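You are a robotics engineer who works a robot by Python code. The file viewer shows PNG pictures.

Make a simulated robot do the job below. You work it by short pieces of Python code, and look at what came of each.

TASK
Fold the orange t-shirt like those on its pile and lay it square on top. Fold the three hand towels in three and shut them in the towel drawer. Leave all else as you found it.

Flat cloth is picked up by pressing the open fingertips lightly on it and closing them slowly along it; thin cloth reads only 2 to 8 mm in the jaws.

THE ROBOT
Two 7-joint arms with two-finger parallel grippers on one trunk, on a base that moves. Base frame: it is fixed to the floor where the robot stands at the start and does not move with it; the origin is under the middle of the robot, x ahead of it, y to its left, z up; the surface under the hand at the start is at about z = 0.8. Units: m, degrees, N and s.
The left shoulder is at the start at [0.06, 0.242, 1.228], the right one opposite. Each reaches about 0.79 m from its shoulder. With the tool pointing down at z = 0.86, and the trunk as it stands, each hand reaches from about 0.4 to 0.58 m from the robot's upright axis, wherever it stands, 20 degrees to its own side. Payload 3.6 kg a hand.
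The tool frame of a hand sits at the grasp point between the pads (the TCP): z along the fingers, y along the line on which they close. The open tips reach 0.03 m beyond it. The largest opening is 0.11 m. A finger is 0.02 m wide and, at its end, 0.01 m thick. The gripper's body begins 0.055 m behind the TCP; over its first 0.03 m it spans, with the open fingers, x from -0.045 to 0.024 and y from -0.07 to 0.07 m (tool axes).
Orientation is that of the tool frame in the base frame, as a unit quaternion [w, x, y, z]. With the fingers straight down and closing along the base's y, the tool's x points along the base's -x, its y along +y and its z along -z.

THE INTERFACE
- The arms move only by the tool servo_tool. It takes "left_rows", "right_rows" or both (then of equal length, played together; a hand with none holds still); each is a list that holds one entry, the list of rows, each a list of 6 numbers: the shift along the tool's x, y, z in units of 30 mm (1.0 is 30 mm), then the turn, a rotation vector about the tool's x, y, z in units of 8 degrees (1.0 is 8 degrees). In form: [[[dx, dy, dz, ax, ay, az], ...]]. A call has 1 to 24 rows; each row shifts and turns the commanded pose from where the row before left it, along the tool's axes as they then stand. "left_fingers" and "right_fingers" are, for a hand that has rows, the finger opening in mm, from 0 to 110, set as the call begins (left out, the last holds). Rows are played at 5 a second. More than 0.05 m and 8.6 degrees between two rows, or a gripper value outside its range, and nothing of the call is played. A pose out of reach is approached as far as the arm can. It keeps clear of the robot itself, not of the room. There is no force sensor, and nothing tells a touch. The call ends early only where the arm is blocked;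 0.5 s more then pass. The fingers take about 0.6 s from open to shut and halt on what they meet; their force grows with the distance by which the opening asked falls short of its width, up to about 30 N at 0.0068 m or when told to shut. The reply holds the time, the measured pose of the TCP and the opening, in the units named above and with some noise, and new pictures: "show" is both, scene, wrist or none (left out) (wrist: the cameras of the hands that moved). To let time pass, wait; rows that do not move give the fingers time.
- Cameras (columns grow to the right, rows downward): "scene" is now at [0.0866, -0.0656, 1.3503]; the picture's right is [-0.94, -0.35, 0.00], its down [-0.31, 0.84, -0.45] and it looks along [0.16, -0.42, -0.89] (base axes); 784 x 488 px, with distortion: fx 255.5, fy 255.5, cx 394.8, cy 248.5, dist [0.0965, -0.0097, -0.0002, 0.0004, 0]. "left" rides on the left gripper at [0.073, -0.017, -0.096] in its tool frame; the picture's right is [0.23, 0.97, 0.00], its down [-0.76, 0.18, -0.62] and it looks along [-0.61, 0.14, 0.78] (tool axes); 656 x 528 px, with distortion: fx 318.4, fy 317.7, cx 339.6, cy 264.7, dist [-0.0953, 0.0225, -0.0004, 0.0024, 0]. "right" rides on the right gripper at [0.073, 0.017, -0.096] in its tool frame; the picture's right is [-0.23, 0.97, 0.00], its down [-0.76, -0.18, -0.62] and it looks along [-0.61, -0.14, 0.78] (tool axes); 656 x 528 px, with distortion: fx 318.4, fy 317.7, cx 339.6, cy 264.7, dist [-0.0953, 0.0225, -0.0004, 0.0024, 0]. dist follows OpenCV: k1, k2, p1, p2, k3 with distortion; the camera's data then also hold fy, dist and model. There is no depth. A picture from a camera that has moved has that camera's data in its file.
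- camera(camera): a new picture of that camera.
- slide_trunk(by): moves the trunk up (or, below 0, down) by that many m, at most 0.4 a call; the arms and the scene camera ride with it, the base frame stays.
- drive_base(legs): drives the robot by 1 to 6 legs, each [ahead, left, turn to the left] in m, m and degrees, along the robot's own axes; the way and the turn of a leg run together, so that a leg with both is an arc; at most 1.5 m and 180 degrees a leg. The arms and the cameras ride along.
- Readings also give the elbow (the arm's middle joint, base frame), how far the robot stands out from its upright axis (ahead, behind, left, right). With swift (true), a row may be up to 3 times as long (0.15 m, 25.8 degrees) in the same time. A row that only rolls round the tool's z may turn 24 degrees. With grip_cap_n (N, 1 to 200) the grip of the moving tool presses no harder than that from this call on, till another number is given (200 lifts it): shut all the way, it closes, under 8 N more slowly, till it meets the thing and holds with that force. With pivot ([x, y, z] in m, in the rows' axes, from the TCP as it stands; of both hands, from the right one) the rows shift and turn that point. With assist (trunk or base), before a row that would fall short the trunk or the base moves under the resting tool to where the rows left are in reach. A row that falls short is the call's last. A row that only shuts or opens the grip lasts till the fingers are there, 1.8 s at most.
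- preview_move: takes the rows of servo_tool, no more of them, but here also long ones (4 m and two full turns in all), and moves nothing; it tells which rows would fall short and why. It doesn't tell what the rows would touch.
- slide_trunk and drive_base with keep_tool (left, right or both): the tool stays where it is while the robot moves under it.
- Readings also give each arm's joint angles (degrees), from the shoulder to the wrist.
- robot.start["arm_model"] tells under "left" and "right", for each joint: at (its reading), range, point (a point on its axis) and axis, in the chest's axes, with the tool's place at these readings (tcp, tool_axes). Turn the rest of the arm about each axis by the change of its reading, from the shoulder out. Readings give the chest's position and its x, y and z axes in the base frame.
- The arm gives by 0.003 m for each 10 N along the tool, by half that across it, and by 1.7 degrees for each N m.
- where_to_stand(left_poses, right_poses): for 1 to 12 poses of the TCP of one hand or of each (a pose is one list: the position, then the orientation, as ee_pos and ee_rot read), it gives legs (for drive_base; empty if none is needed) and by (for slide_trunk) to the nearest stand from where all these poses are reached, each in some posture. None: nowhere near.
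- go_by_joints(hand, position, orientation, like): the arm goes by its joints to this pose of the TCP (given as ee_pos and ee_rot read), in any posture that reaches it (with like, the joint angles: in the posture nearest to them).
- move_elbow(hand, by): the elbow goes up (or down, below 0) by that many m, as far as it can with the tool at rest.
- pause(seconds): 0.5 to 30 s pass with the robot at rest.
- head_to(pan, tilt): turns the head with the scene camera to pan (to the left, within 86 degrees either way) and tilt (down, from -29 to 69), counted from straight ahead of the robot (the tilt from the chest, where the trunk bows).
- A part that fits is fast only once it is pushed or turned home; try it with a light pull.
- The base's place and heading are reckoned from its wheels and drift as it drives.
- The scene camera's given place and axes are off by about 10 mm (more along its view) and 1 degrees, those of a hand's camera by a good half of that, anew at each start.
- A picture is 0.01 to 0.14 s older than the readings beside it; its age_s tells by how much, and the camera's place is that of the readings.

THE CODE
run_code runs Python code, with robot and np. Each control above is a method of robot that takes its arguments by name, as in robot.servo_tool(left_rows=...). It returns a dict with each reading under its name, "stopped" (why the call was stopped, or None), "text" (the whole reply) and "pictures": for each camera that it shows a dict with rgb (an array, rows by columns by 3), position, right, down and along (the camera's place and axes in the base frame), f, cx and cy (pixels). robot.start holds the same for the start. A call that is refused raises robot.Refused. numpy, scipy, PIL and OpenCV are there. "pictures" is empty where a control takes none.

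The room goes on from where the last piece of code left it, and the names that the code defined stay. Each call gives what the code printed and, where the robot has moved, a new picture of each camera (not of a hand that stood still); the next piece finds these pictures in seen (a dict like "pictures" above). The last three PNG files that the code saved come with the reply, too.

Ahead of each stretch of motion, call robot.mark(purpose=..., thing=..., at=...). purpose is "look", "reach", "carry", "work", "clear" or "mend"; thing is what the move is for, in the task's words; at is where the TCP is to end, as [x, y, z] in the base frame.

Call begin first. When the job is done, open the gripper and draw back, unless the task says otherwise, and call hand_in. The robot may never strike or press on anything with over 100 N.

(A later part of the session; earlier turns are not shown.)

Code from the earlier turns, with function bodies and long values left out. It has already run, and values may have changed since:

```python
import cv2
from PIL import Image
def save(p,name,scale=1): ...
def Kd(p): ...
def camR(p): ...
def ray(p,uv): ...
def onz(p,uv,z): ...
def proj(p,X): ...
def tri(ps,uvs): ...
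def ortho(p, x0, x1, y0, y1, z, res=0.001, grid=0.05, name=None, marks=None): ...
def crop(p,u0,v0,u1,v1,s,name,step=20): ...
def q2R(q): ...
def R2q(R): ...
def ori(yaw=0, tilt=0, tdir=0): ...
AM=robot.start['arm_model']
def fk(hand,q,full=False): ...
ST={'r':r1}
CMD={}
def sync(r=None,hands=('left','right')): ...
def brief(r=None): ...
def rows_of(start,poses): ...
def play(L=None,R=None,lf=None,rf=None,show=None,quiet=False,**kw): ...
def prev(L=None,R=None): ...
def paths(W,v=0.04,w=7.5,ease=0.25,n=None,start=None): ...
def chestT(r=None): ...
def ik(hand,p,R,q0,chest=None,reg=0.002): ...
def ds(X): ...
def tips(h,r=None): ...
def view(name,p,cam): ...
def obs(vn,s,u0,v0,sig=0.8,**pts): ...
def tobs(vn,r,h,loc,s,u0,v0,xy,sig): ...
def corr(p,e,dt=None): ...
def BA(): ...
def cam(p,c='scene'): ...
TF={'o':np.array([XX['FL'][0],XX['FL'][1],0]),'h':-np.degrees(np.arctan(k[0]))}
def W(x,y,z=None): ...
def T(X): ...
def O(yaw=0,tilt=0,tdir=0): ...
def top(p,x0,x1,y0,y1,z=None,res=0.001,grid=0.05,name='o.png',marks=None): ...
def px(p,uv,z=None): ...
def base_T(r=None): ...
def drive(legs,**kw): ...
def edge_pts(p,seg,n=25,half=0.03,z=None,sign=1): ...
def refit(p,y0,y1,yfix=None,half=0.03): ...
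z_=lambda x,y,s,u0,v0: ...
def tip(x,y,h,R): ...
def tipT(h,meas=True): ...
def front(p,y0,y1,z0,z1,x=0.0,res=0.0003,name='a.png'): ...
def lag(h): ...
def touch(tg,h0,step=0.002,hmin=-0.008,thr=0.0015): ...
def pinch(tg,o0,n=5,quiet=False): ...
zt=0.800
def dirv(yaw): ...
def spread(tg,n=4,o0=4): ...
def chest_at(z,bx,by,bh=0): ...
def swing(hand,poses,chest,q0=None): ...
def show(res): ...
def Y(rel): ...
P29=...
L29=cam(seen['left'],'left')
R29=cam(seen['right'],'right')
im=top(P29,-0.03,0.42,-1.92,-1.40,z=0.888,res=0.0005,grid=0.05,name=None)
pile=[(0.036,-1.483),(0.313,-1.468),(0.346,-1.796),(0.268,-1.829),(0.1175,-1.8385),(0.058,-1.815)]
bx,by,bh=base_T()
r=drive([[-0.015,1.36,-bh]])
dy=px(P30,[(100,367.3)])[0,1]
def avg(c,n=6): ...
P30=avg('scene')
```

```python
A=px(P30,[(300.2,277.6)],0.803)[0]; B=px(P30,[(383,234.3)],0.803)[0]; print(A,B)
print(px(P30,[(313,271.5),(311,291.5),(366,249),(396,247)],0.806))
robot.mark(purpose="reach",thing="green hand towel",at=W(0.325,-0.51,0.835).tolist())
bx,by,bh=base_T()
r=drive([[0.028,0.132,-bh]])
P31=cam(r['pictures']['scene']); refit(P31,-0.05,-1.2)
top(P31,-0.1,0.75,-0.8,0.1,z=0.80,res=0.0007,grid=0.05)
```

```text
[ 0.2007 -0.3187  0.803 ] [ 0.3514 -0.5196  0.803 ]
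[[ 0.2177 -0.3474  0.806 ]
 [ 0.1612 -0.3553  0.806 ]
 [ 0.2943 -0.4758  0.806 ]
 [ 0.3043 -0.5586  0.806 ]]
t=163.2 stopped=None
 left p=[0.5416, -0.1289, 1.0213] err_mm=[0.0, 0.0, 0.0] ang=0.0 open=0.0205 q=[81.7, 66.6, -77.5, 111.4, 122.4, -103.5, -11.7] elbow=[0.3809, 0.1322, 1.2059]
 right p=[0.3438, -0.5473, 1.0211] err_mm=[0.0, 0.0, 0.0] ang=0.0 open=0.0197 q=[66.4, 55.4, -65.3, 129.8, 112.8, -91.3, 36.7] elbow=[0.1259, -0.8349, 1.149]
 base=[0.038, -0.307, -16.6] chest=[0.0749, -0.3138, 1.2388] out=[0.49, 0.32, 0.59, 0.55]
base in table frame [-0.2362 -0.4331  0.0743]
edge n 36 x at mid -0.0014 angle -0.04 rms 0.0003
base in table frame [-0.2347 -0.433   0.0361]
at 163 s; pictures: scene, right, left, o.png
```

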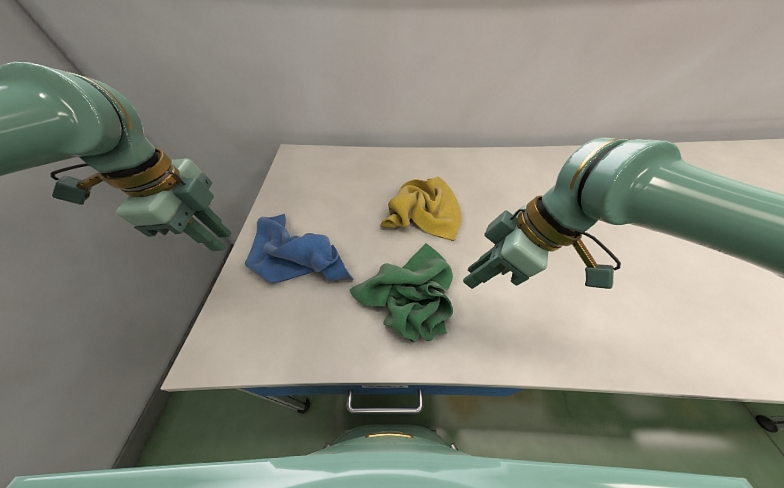

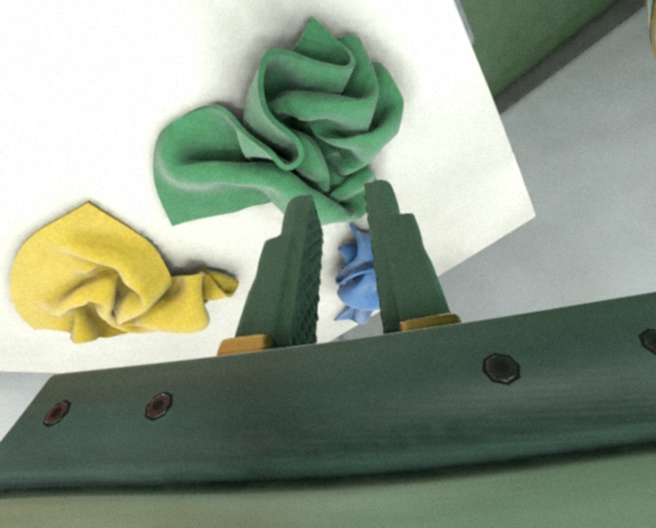

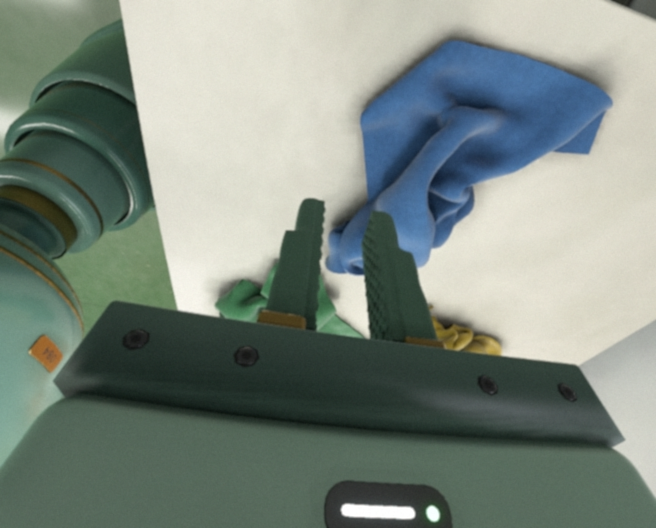

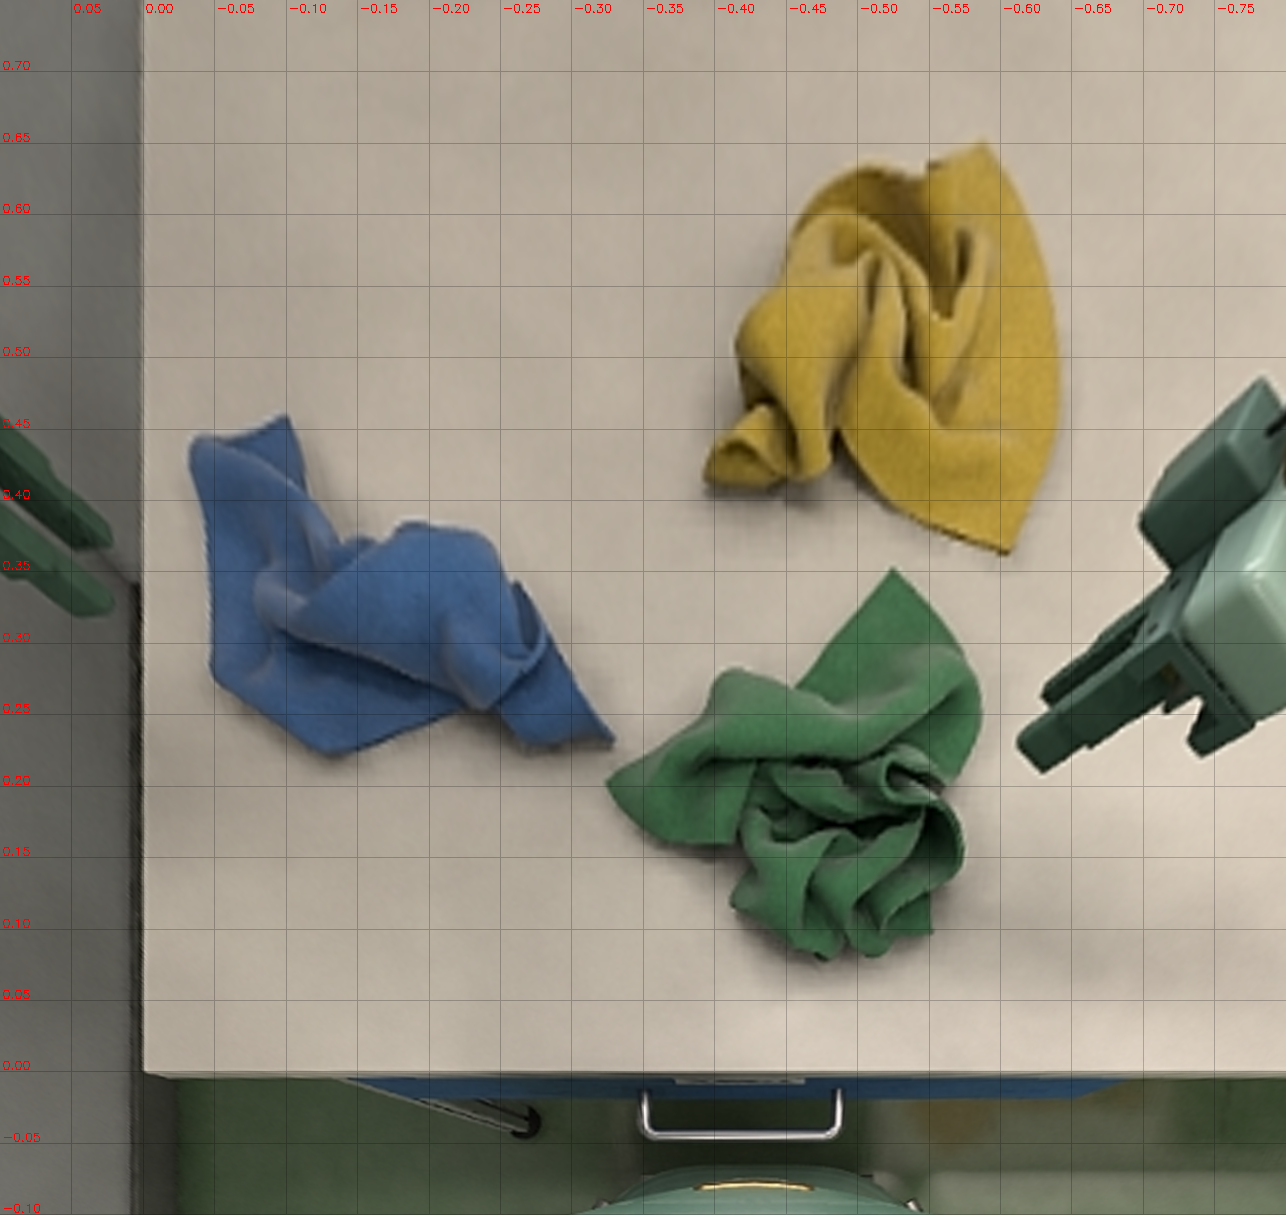

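```python
P=avg('scene')
save(P['rgb'],'s.png') if 'save' in globals() else None
top(P,-0.1,0.8,-0.8,0.1,0.805,0.001,0.05,'t.png')
brief()
```

```text
t=163.2 stopped=None
 left p=[0.5416, -0.1289, 1.0213] err_mm=[0.0, 0.0, 0.0] ang=0.0 open=0.0205 q=[81.7, 66.6, -77.5, 111.4, 122.4, -103.5, -11.7] elbow=[0.3809, 0.1322, 1.2059]
 right p=[0.3438, -0.5473, 1.0211] err_mm=[0.0, 0.0, 0.0] ang=0.0 open=0.0197 q=[66.4, 55.4, -65.3, 129.8, 112.8, -91.3, 36.7] elbow=[0.1259, -0.8349, 1.149]
 base=[0.038, -0.307, -16.6] chest=[0.0749, -0.3138, 1.2388] out=[0.49, 0.32, 0.59, 0.55]
at 163 s; pictures: s.png, t.png
```

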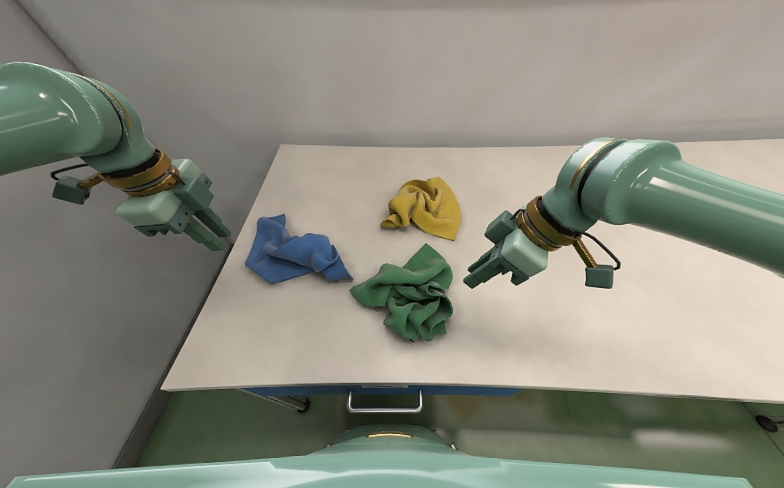

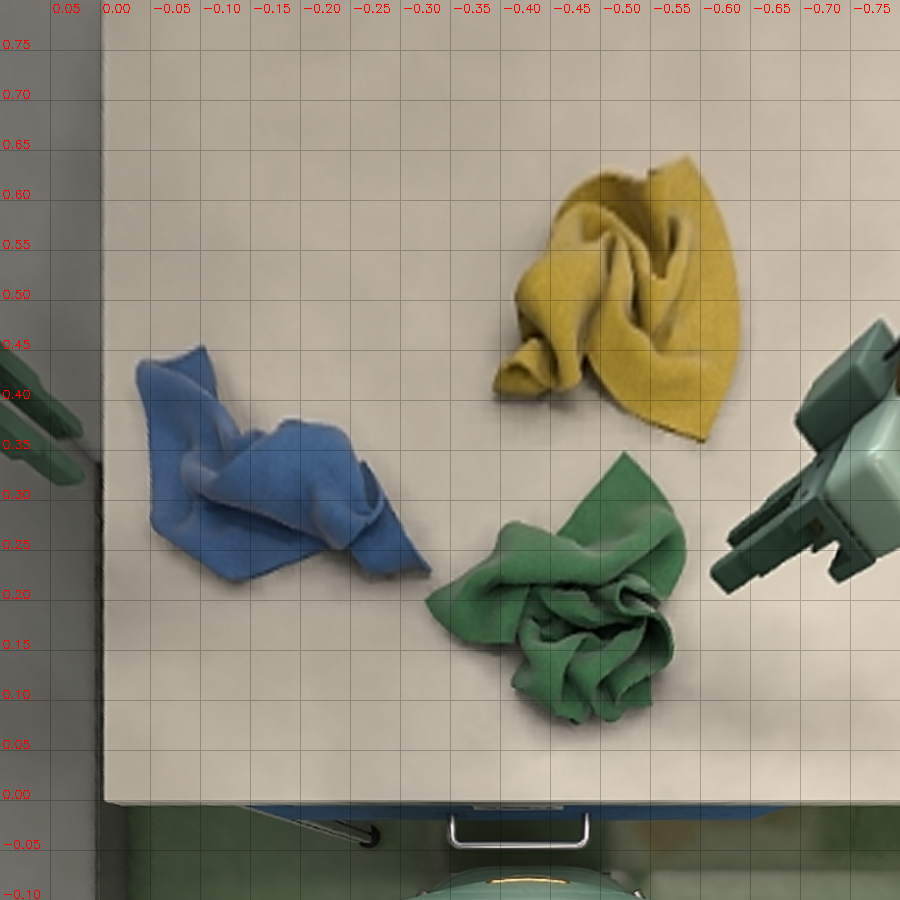

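```python
crop(P,340,230,470,355,7,'c.png',10)
```

```text
at 163 s; pictures: c.png
```

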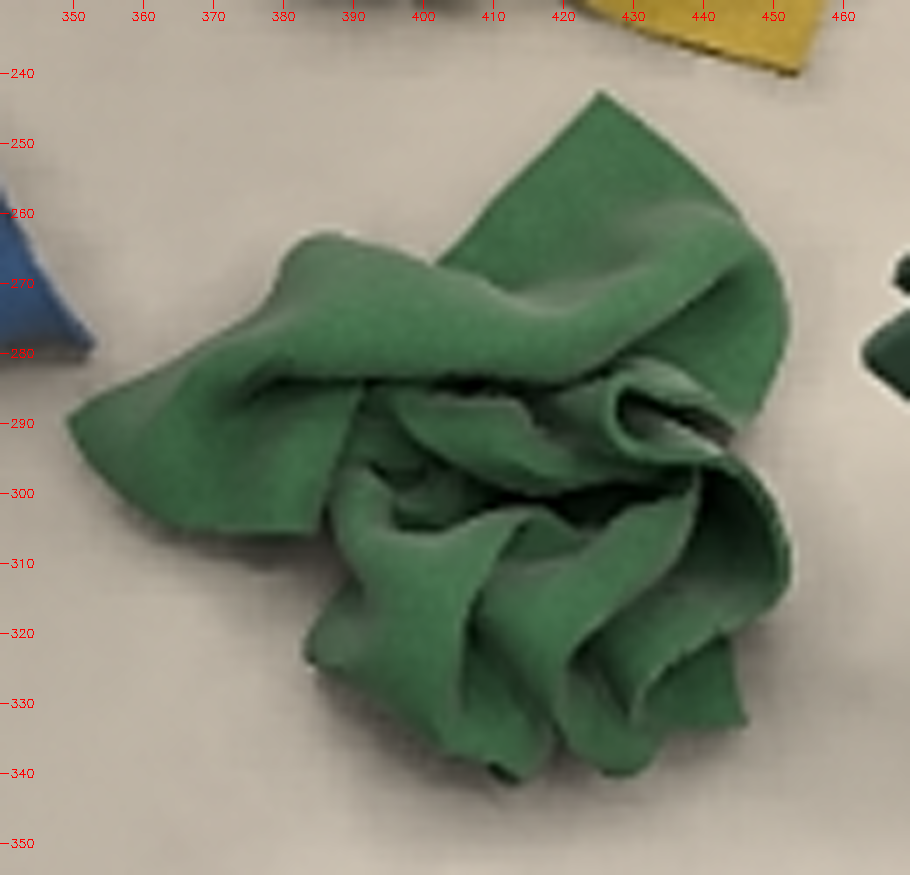

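```python
print(px(P,[[349,290],[425.5,242.5]],0.803))
gl=(0.206,-0.356); gr=(0.325,-0.515)
RL=O(33); RR=O(50)
L,R=paths({'left':[tip(0.205,-0.27,0.15,O(-15)),tip(*gl,0.06,RL)],'right':[tip(0.25,-0.55,0.16,O(55,10,90)),tip(*gr,0.06,RR)]},v=0.04,w=8)
print(len(L)); pv=prev(L,R)
```

```text
[[ 0.1993 -0.3243  0.803 ]
 [ 0.3509 -0.5246  0.803 ]]
19
PREVIEW: every row is in reach
at 163 s; pictures: scene
```

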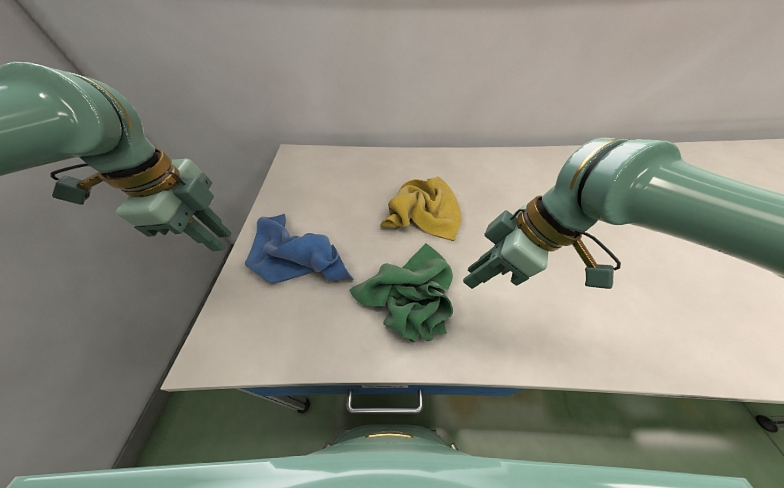

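```python
robot.mark(purpose='reach',thing='green hand towel',at=W(*gl,zt+0.035).tolist())
r=play(L,R,lf=36,rf=36,show='both')
HL=avg('left'); HR=avg('right')
def mk(p,pts,name):
    im=np.ascontiguousarray(p['rgb'].copy())
    for X in pts:
        u,v=proj(p,X)[0]; cv2.circle(im,(int(round(u)),int(round(v))),2,(255,0,0),-1)
    Image.fromarray(im).save(name)
def foot(x,y,Rr,o,z=0.003):
    c=W(x,y,zt+z); yy=Rr.apply([0,1,0]); yy[2]=0; yy/=np.linalg.norm(yy); xx=np.cross(yy,[0,0,1])
    return [c+s*yy*(o/2000+b)+a*xx for s in(-1,1) for b in(0,0.01) for a in(-0.01,0.01)]
mk(HL,foot(*gl,RL,36),'a.png'); mk(HR,foot(*gr,RR,36),'b.png')
```

```text
t=167.5 stopped=None
 left p=[0.4817, -0.361, 0.8903] err_mm=[-0.6, -1.6, 0.3] ang=0.2 open=0.0365 q=[83.4, 22.2, -102.4, 95.2, 102.3, -88.5, 135.4] elbow=[0.4671, -0.085, 1.1661]
 right p=[0.5494, -0.5467, 0.8901] err_mm=[-1.4, -0.9, 0.1] ang=0.4 open=0.0357 q=[73.2, 11.8, -79.1, 60.2, 99.0, -101.0, 28.4] elbow=[0.2898, -0.6702, 1.1221]
 base=[0.0378, -0.3074, -16.6] chest=[0.0738, -0.3157, 1.2389] out=[0.62, 0.32, 0.4, 0.35]
at 168 s; pictures: scene, right, left, a.png, b.png
```

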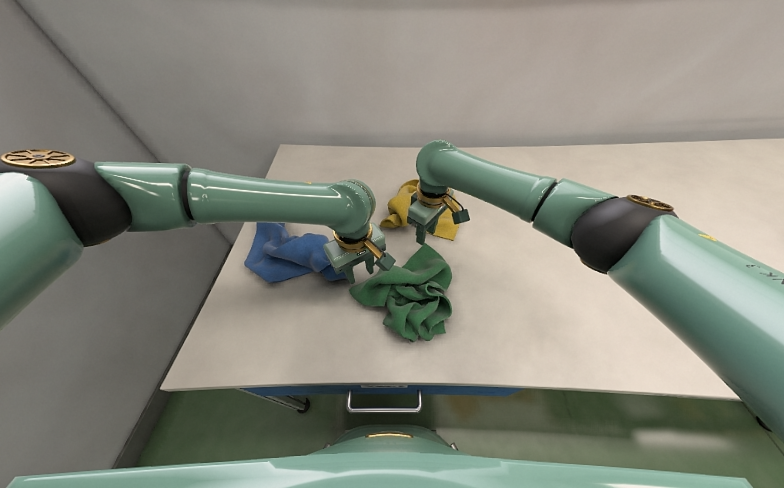

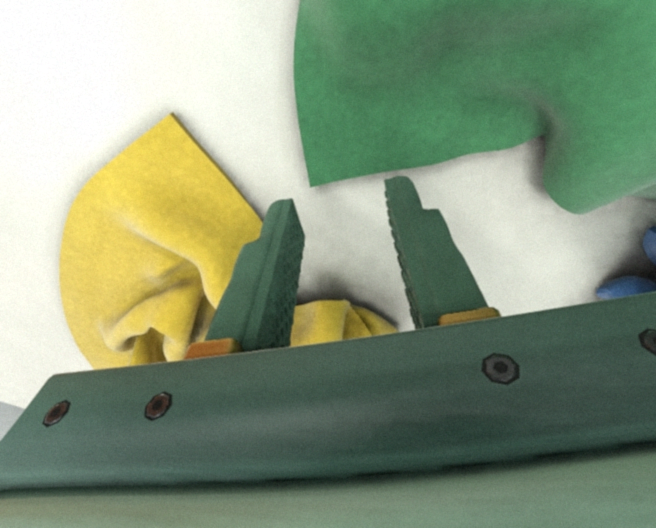

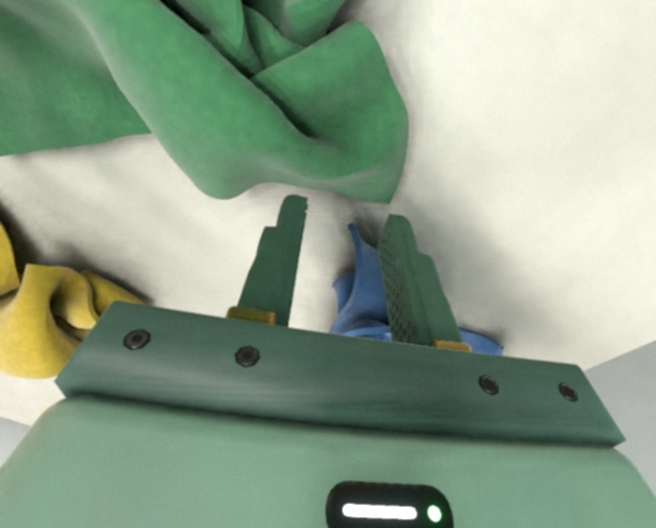

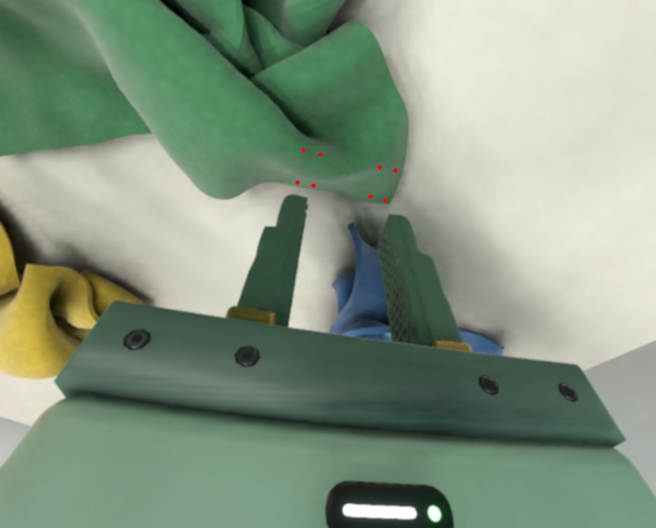

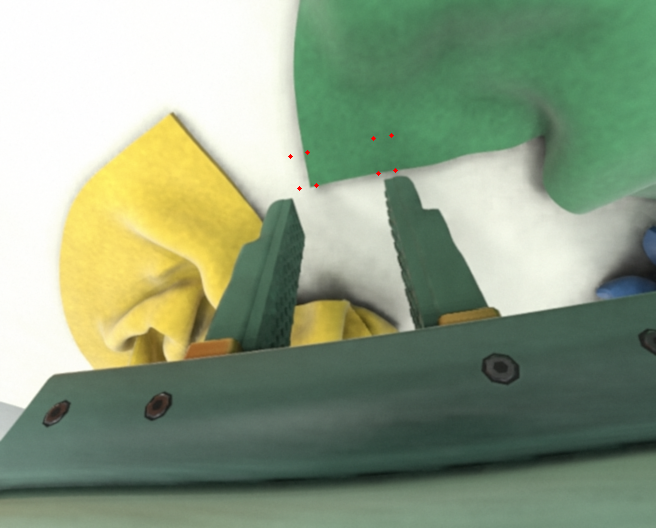

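```python
X,e=tri([P,HL],[(349,290),(390,203)]); print('A',T(X),e)
X,e=tri([P,HR],[(425.5,242.5),(310,187)]); print('B',T(X),e)
print(px(HL,[[390,203],[350,198],[300,186],[270,183],[403,160],[408,120]],0.804))
print(px(HR,[[310,187],[380,172],[460,155],[543,136],[299,130],[294,60]],0.804))
X,e=tri([P,HR],[(453.5,239.5),(172,113)]); print('yellow corner',T(X),e)
X,e=tri([P,HL],[(353,279.5),(350,223)]); print('blue corner',T(X),e)
```

```text
A [ 0.19710542 -0.32504842  0.80743002] [np.float64(7.213883106369733e-05), np.float64(7.213883106378866e-05)]
B [ 0.34435687 -0.52295583  0.81177055] [np.float64(0.0003318899422011234), np.float64(0.00033188994220111865)]
[[ 0.198  -0.3233  0.804 ]
 [ 0.2139 -0.3436  0.804 ]
 [ 0.2303 -0.3712  0.804 ]
 [ 0.242  -0.3855  0.804 ]
 [ 0.1746 -0.3401  0.804 ]
 [ 0.1587 -0.3564  0.804 ]]
[[ 0.3479 -0.5212  0.804 ]
 [ 0.3161 -0.4956  0.804 ]
 [ 0.2811 -0.4682  0.804 ]
 [ 0.245  -0.4415  0.804 ]
 [ 0.3251 -0.5444  0.804 ]
 [ 0.2998 -0.5647  0.804 ]]
yellow corner [ 0.35179777 -0.60002905  0.81649268] [np.float64(0.0011598679959450755), np.float64(0.0011598679959449023)]
blue corner [ 0.22466497 -0.33247476  0.80969361] [np.float64(0.00046174469587628323), np.float64(0.00046174469587628936)]
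at 168 s; pictures: none, as the robot has not moved
```

```python
gl=(0.2063,-0.3568); gr=(0.313,-0.512); RL=O(37); RR=O(50)
robot.mark(purpose='reach',thing='green hand towel',at=W(*gl,zt+0.032).tolist())
L,R=paths({'left':[tip(*gl,0.025,RL),tip(*gl,0.007,RL)],'right':[tip(*gr,0.025,RR),tip(*gr,0.007,RR)]},v=0.015)
r=play(L,R)
print(lag('left'),lag('right'))
hh=touch({'left':(*gl,RL),'right':(*gr,RR)},0.007,step=0.0025,hmin=-0.006,thr=0.0015); print(hh)
```

```text
t=169.3 stopped=None
 left p=[0.4816, -0.3618, 0.8386] err_mm=[-0.8, -1.5, 1.6] ang=0.5 open=0.0356 q=[77.2, 20.6, -103.5, 89.5, 95.2, -83.2, 135.3] elbow=[0.4571, -0.0909, 1.1339]
 right p=[0.5391, -0.5405, 0.8373] err_mm=[-1.1, -1.0, 0.3] ang=0.3 open=0.0357 q=[68.1, 10.0, -80.0, 56.3, 92.7, -94.1, 24.5] elbow=[0.282, -0.6571, 1.0961]
 base=[0.0378, -0.3074, -16.6] chest=[0.0736, -0.3157, 1.2389] out=[0.61, 0.32, 0.39, 0.34]
0.0015999999999999348 0.00029999999999985594
left cmd h 0.0045 meas [ 0.2066 -0.3588  0.0077] lag 0.0032 t 169.8
right cmd h 0.0045 meas [ 0.3124 -0.5133  0.0061] lag 0.0016 t 169.8
{'left': 0.0045000000000000005, 'right': 0.0045000000000000005}
at 170 s; pictures: scene, right, left
```

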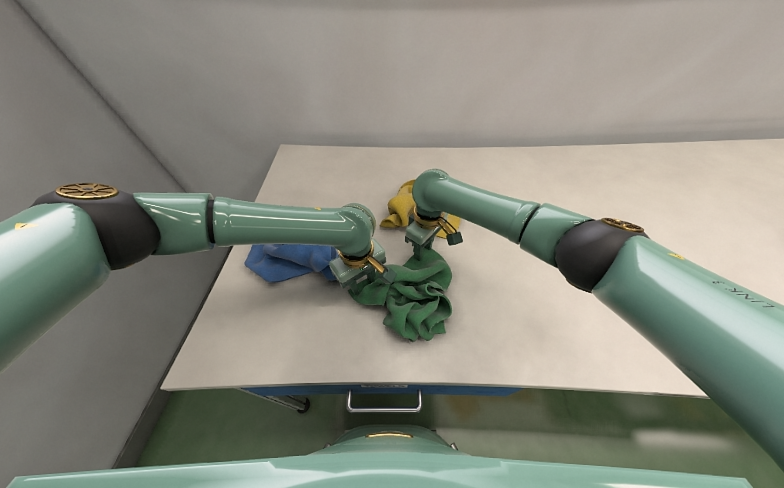

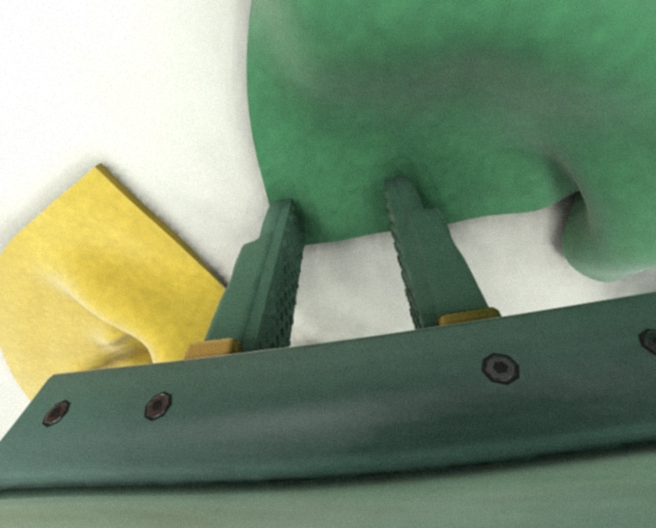

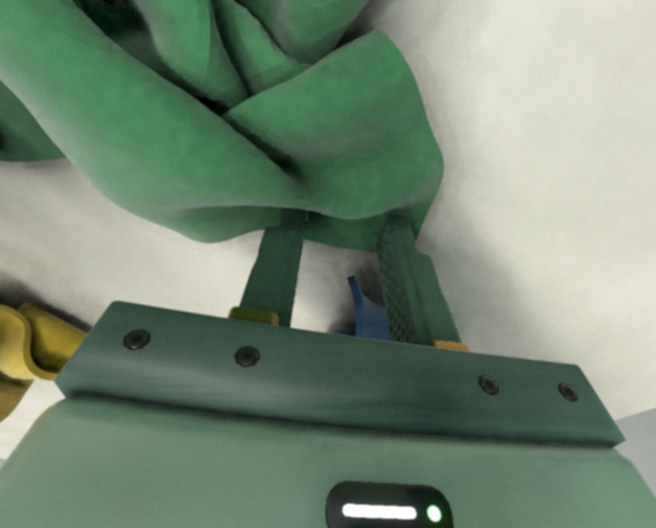

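```python
r=pinch({'left':(*gl,0.0052,RL,0,0),'right':(*gr,0.004,RR,0,0)},36,n=4)
```

```text
t 170.4 {'left': (0.0255, np.float64(0.0028)), 'right': (0.0259, np.float64(0.0019))}
t 171.0 {'left': (0.0159, np.float64(0.0026)), 'right': (0.0161, np.float64(0.0018))}
t 172.2 {'left': (0.0086, np.float64(0.0027)), 'right': (0.0086, np.float64(0.0018))}
t 177.8 {'left': (0.0, np.float64(0.0029)), 'right': (0.0043, np.float64(0.0018))}
at 178 s; pictures: scene, right, left
```

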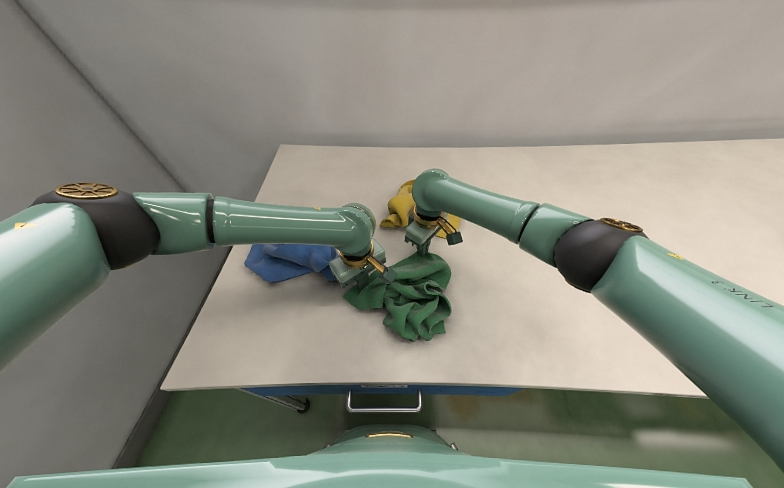

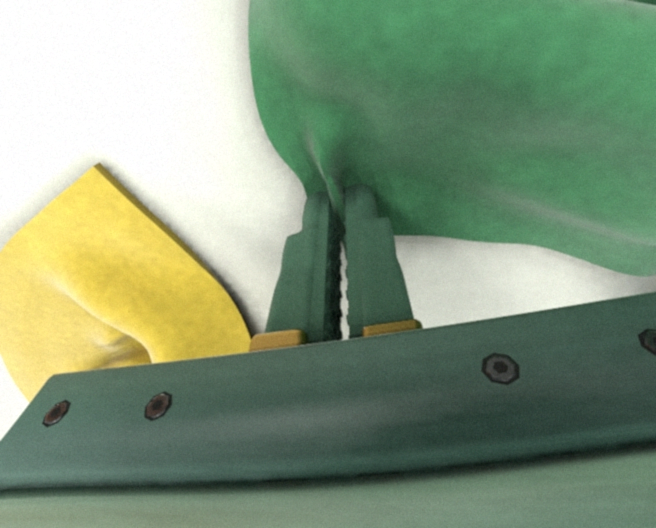

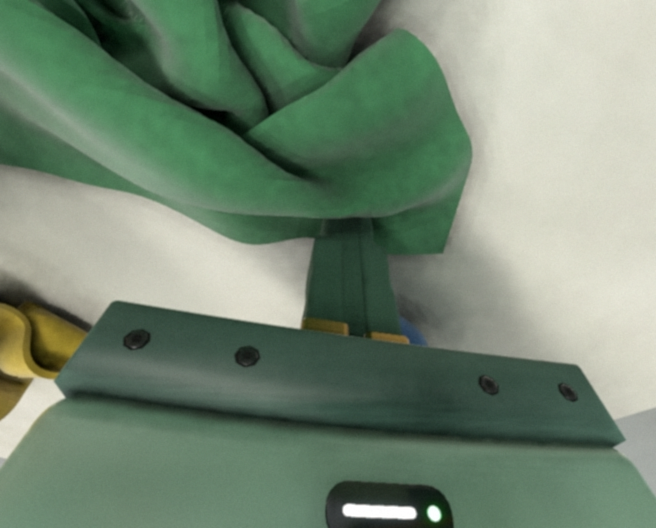

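```python
HL2=avg('left'); P2=avg('scene')
crop(HL2,200,100,500,320,3,'a.png')
crop(P2,335,255,405,320,10,'b.png',10)
print(px(HL2,[[444,253],[386,254],[313,238],[250,244],[460,200],[471,155]],0.804))
Rm=q2R(ST['r']['left_ee_rot']); print(np.degrees((CMD['left'][1].inv()*Rm).as_rotvec()))
Rm=q2R(ST['r']['right_ee_rot']); print(np.degrees((CMD['right'][1].inv()*Rm).as_rotvec()))
print(AM['left']['range'])
```

```text
[[ 0.1807 -0.311   0.804 ]
 [ 0.204  -0.3295  0.804 ]
 [ 0.2259 -0.3606  0.804 ]
 [ 0.2529 -0.3785  0.804 ]
 [ 0.1602 -0.3332  0.804 ]
 [ 0.1467 -0.3493  0.804 ]]
[ 0.49158553 -0.14452383 -0.25601126]
[-0.21960653 -0.06580977 -0.24316788]
[[-66.0, 170.0], [-23.0, 147.0], [-147.0, 147.0], [2.0, 144.0], [-164.0, 164.0], [-164.0, 164.0], [-172.0, 172.0]]
at 178 s; pictures: a.png, b.png
```

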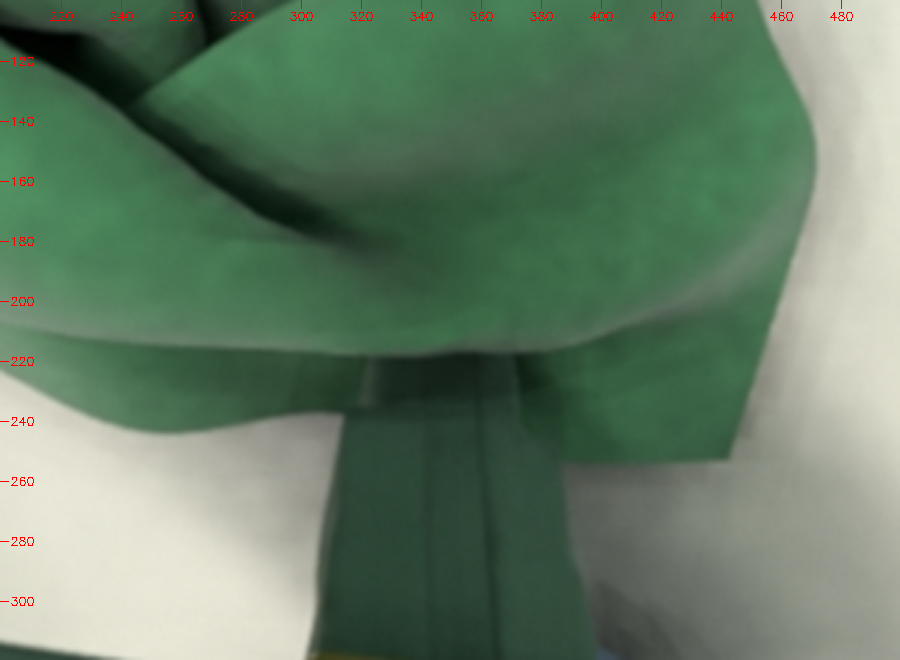

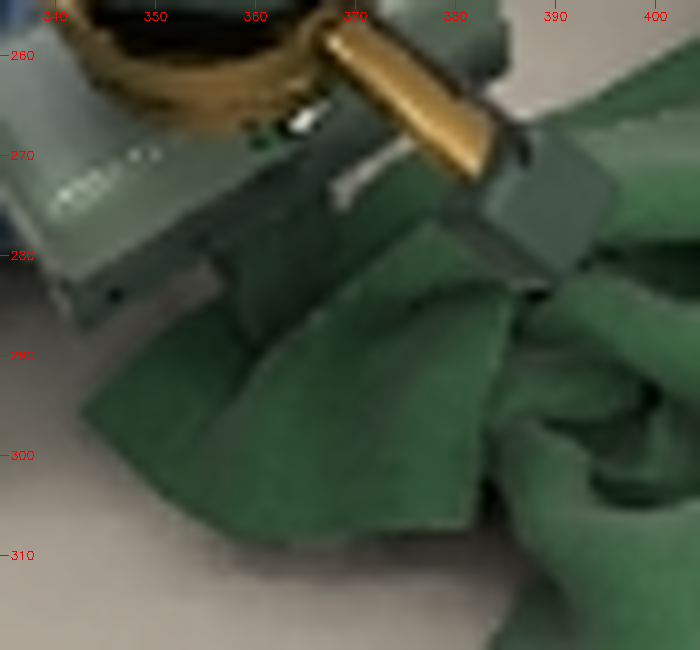

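```python
def pinch(tg,o0,n=4,quiet=False,i0=1,i1=None):
    """tg: {hand:(x,y,h,R,dx,dy)}; close from o0 in n steps while the TCP shifts by dx,dy"""
    i1=i1 or n
    for i in range(i0,i1+1):
        a={k:[tip(x+dx*i/n,y+dy*i/n,h,Rr)] for k,(x,y,h,Rr,dx,dy) in tg.items()}
        o=o0*(1-i/n)
        r=play(a.get('left'),a.get('right'),lf=o,rf=o,quiet=True,show='both' if i==i1 else None)
        if not quiet: print('t',r['time'],{k:(r[k+'_opening'],round(float(lag(k)),4)) for k in tg})
    return r
def rerr(h): return np.degrees((CMD[h][1].inv()*q2R(ST['r'][h+'_ee_rot'])).as_rotvec()).round(2)
g0=gl; gl=(0.1985,-0.3435); RL=O(44)
robot.mark(purpose='mend',thing='green hand towel',at=W(*gl,zt+0.034).tolist())
play([tip(*g0,0.014,O(38)),tip(0.204,-0.353,0.022,O(40))],None,quiet=True)
L,_=paths({'left':[tip(*gl,0.022,RL),tip(*gl,0.008,RL),tip(*gl,0.0035,RL)]},v=0.008)
r=play(L,None,lf=44,show='both'); print(lag('left'),rerr('left'),tipT('left'))
```

```text
t=180.0 stopped=None
 left p=[0.4781, -0.3474, 0.837] err_mm=[-0.6, -2.1, 3.5] ang=0.3 open=0.0434 q=[77.1, 22.9, -104.1, 92.0, 94.5, -82.7, 142.6] elbow=[0.457, -0.0791, 1.1341]
 right p=[0.5395, -0.5403, 0.836] err_mm=[-0.7, -0.8, 2.0] ang=0.3 open=0.0043 q=[68.0, 9.6, -79.8, 55.4, 92.5, -93.8, 23.9] elbow=[0.2832, -0.655, 1.0951]
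 base=[0.0378, -0.3074, -16.6] chest=[0.0728, -0.3154, 1.2393] out=[0.61, 0.32, 0.4, 0.34]
0.0034999999999999476 [ 0.25 -0.06 -0.04] [ 0.1986 -0.3457  0.007 ]
at 180 s; pictures: scene, left
```

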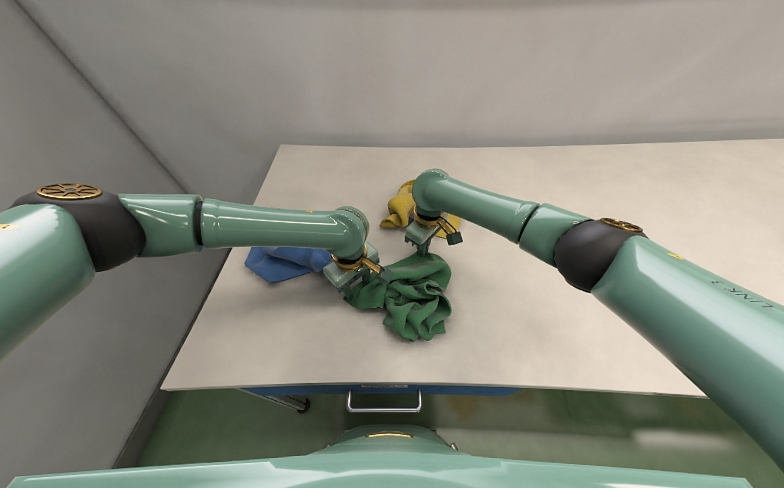

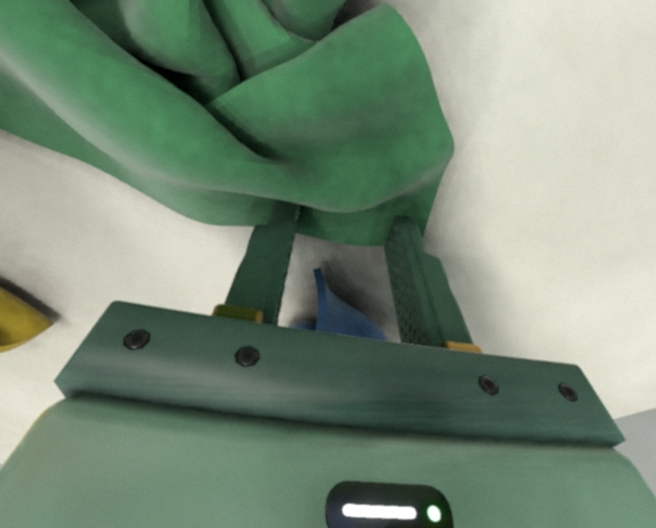

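```python
r=pinch({'left':(*gl,0.0032,RL,0,0)},44,n=4,i1=2); print(rerr('left'))
```

```text
t 180.6 {'left': (0.0317, 0.0037)}
t 181.2 {'left': (0.0222, 0.0038)}
[ 0.53 -0.23 -0.18]
at 181 s; pictures: scene, left
```

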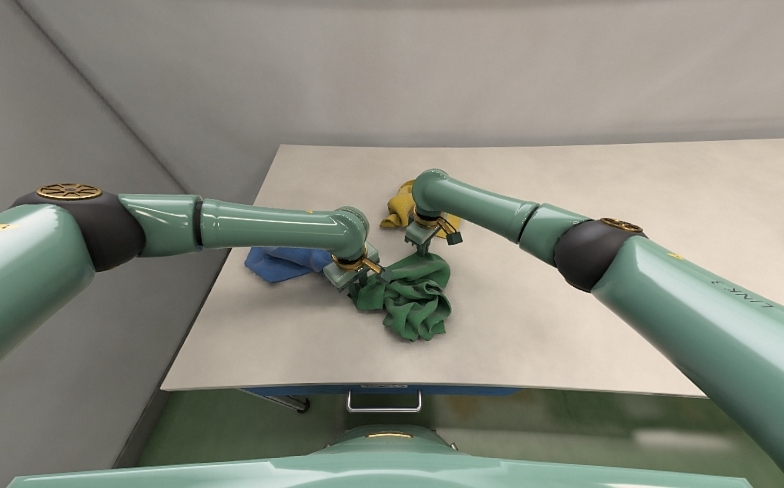

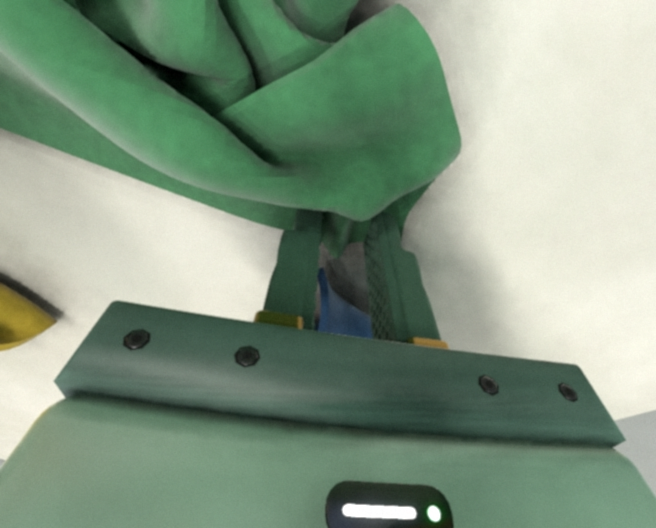

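```python
r=pinch({'left':(*gl,0.0035,RL,0,0)},44,n=4,i0=3); print(rerr('left'))
```

```text
t 181.8 {'left': (0.0108, 0.0031)}
t 182.8 {'left': (0.0042, 0.003)}
[ 0.45  0.11 -0.4 ]
at 183 s; pictures: scene, left
```

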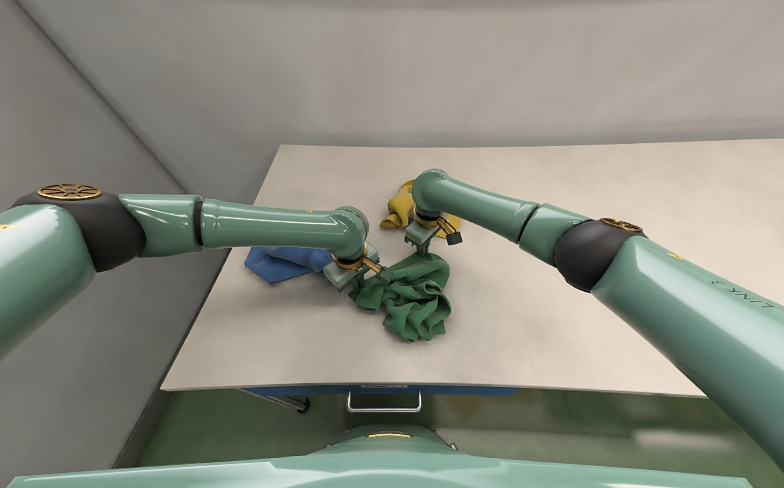

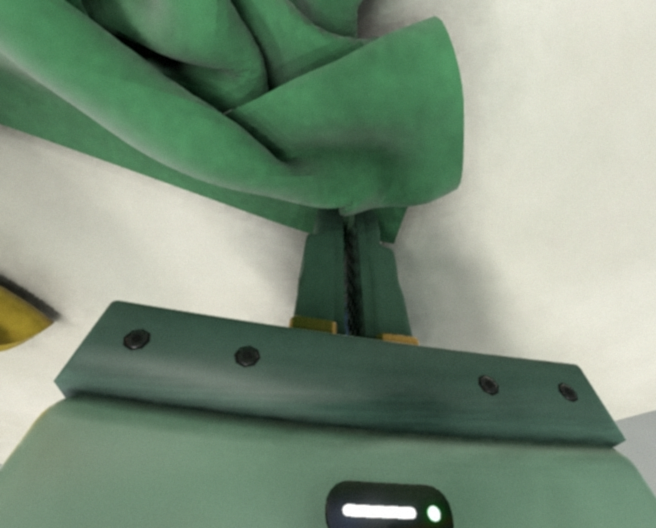

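```python
def pair(cx,cy,h,sep,phi=0,tilt=0,yl=None,yr=None,toe=0):
    a=np.radians(phi); u=np.array([-np.sin(a),np.cos(a)])
    yl=phi if yl is None else yl; yr=phi if yr is None else yr
    return tip(*(np.array([cx,cy])+u*sep/2),h,O(yl,tilt,phi)),tip(*(np.array([cx,cy])-u*sep/2),h,O(yr,tilt,phi))
def ppath(wps,**kw):
    ps=[pair(*w) for w in wps]
    return paths({'left':[p[0] for p in ps],'right':[p[1] for p in ps]},**kw)
def seps(L,R): return np.round([np.linalg.norm((a[0]+a[1].apply([0,0,0.03]))-(b[0]+b[1].apply([0,0,0.03]))) for a,b in zip(L,R)],3)
L,R=ppath([(0.252,-0.432,0.06,0.20,32,6,38,42),(0.24,-0.445,0.26,0.20,15,33),(0.26,-0.45,0.53,0.20,0,55)],v=0.04,w=7)
print(len(L),seps(L,R)); pv=prev(L,R)
ch=chestT()
show(swing('left',L[::4]+[L[-1]],ch,ST['r']['left_joints'] if 'left_joints' in ST['r'] else [77,23,-104,92,94,-83,142]))
print([k for k in ST['r']])
```

```text
17 [0.202 0.2   0.199 0.198 0.198 0.199 0.2   0.2   0.2   0.199 0.199 0.198
 0.198 0.199 0.199 0.199 0.2  ]
PREVIEW: every row is in reach
    [85, 22, -112, 96, 96, -80, 144] err 0.000 0.0 elbow [0.11, -0.1, 1.17]
    [102, 21, -112, 113, 99, -92, 152] err 0.000 0.0 elbow [0.12, -0.1, 1.26]
    [120, 21, -108, 124, 104, -102, 150] err 0.000 0.0 elbow [0.1, -0.1, 1.35]
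    [132, 26, -99, 123, 111, -107, 137] err 0.000 0.0 elbow [0.06, -0.08, 1.41]
    [137, 29, -90, 113, 111, -108, 119] err 0.000 0.0 elbow [0.04, -0.07, 1.43]
    [137, 29, -90, 113, 111, -108, 119] err 0.000 0.0 elbow [0.04, -0.07, 1.43]
['stopped', 'text', 'time', 'left_ee_pos', 'left_ee_rot', 'left_opening', 'left_joint angles', 'left_elbow', 'right_ee_pos', 'right_ee_rot', 'right_opening', 'right_joint angles', 'right_elbow', "left joints allow a turn about the tool's z of", 'trunk travel left (down, up)', 'robot x, y, heading', 'stands out', 'chest position', 'chest axes', 'head pan, tilt', 'pictures']
at 183 s; pictures: scene
```

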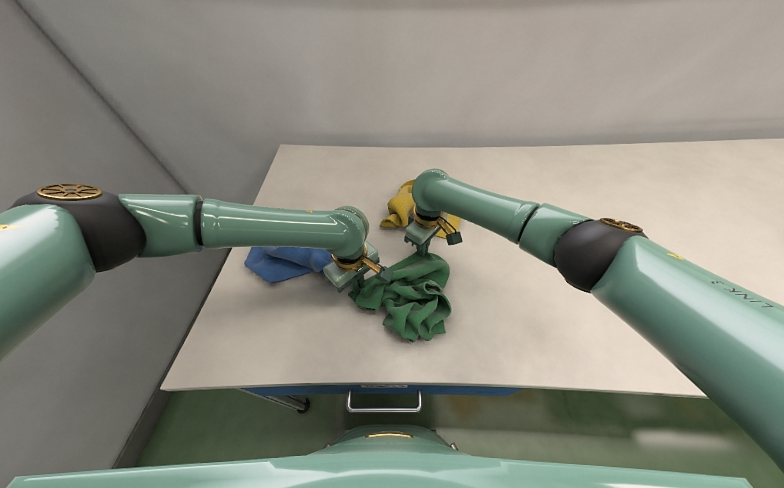

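```python
robot.mark(purpose='work',thing='green hand towel',at=L[-1][0].tolist())
r=play(L,R,show='both'); print(r['trunk travel left (down, up)'])
```

```text
t=187.0 stopped=None
 left p=[0.5112, -0.3649, 1.356] err_mm=[-1.0, -2.8, 0.6] ang=0.2 open=0.0040 q=[131.7, 27.6, -83.4, 112.8, 111.9, -115.9, 122.1] elbow=[0.4189, -0.0431, 1.4091]
 right p=[0.4539, -0.556, 1.3553] err_mm=[-1.1, -2.3, -0.1] ang=0.4 open=0.0043 q=[121.9, 34.1, -72.1, 117.2, 112.9, -125.6, 121.6] elbow=[0.2119, -0.7682, 1.365]
 base=[0.0378, -0.3074, -16.6] chest=[0.0738, -0.3158, 1.2392] out=[0.5, 0.32, 0.42, 0.46]
[-0.352, 0.411]
at 187 s; pictures: scene, right, left
```

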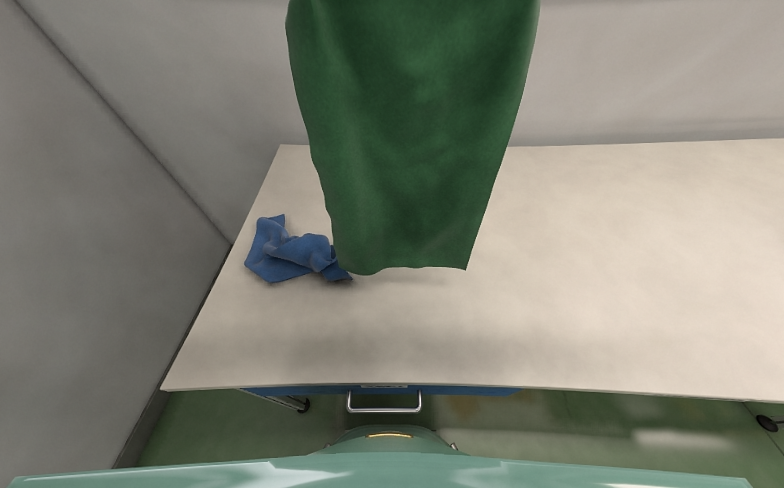

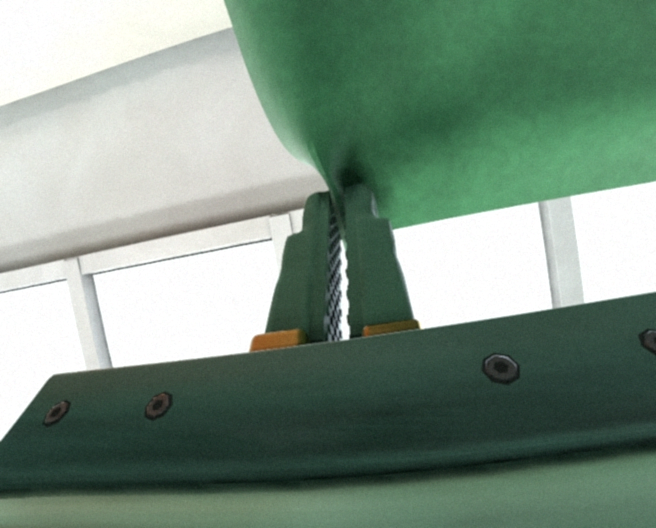

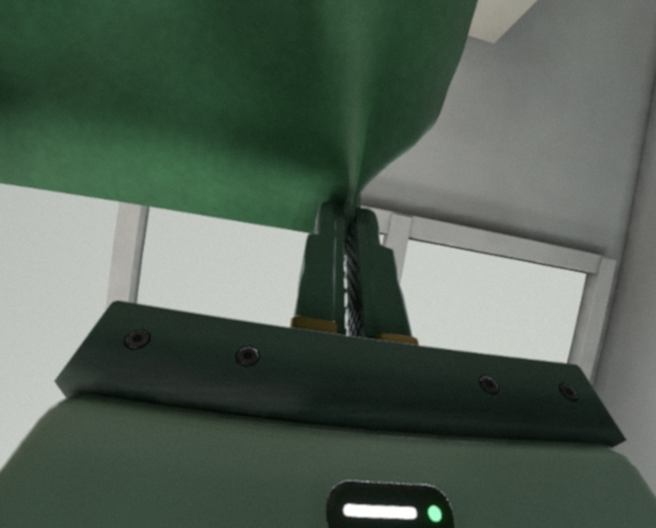

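```python
Pg=avg('scene')
def onx(p,uvs,x):
    o=T(p['position']); out=[]
    for uv in uvs:
        v=ray(p,uv)[0]; d=T(np.array(p['position'])+v)-o; out.append(o+d*(x-o[0])/d[0])
    return np.round(out,3)
for x in (0.24,0.25,0.26): print(x,onx(Pg,[(466,270),(420,267),(385,269),(362,275),(340,262),(311,150),(507,147),(287,30),(539,10)],x).tolist())
crop(Pg,300,200,500,310,4,'a.png')
```

```text
0.24 [[0.24, -0.615, 0.835], [0.24, -0.5, 0.847], [0.24, -0.414, 0.836], [0.24, -0.355, 0.807], [0.24, -0.308, 0.866], [0.24, -0.314, 1.157], [0.24, -0.593, 1.164], [0.24, -0.325, 1.285], [0.24, -0.569, 1.301]]
0.25 [[0.25, -0.62, 0.819], [0.25, -0.502, 0.831], [0.25, -0.414, 0.82], [0.25, -0.353, 0.79], [0.25, -0.305, 0.851], [0.25, -0.311, 1.151], [0.25, -0.598, 1.158], [0.25, -0.322, 1.283], [0.25, -0.573, 1.299]]
0.26 [[0.26, -0.625, 0.803], [0.26, -0.504, 0.816], [0.26, -0.413, 0.804], [0.26, -0.35, 0.773], [0.26, -0.301, 0.836], [0.26, -0.307, 1.144], [0.26, -0.603, 1.152], [0.26, -0.319, 1.28], [0.26, -0.577, 1.297]]
at 190 s; pictures: a.png
```

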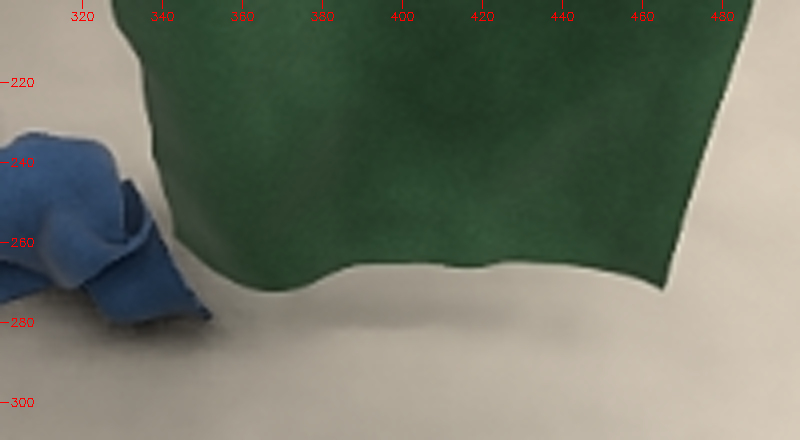

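```python
robot.mark(purpose='carry',thing='green hand towel',at=(W(0.135,-0.745,zt+0.555)).tolist())
r=drive([[-0.125,-0.395,0]])
P32=avg('scene'); save(P32['rgb'],'s.png')
```

```text
t=193.2 stopped=None
 left p=[0.2827, -0.7002, 1.3554] err_mm=[0.0, 0.0, 0.0] ang=0.0 open=0.0040 q=[131.6, 27.7, -83.4, 112.9, 111.8, -115.8, 122.2] elbow=[0.193, -0.377, 1.409]
 right p=[0.225, -0.8911, 1.355] err_mm=[0.0, 0.0, 0.0] ang=0.0 open=0.0043 q=[121.9, 34.1, -72.2, 117.2, 112.9, -125.5, 121.6] elbow=[-0.017, -1.1019, 1.3652]
 base=[-0.1873, -0.6366, -16.8] chest=[-0.1542, -0.6501, 1.2391] out=[0.5, 0.32, 0.42, 0.46]
base in table frame [-0.3562 -0.8133 -0.1639]
at 193 s; pictures: scene, right, left, s.png
```

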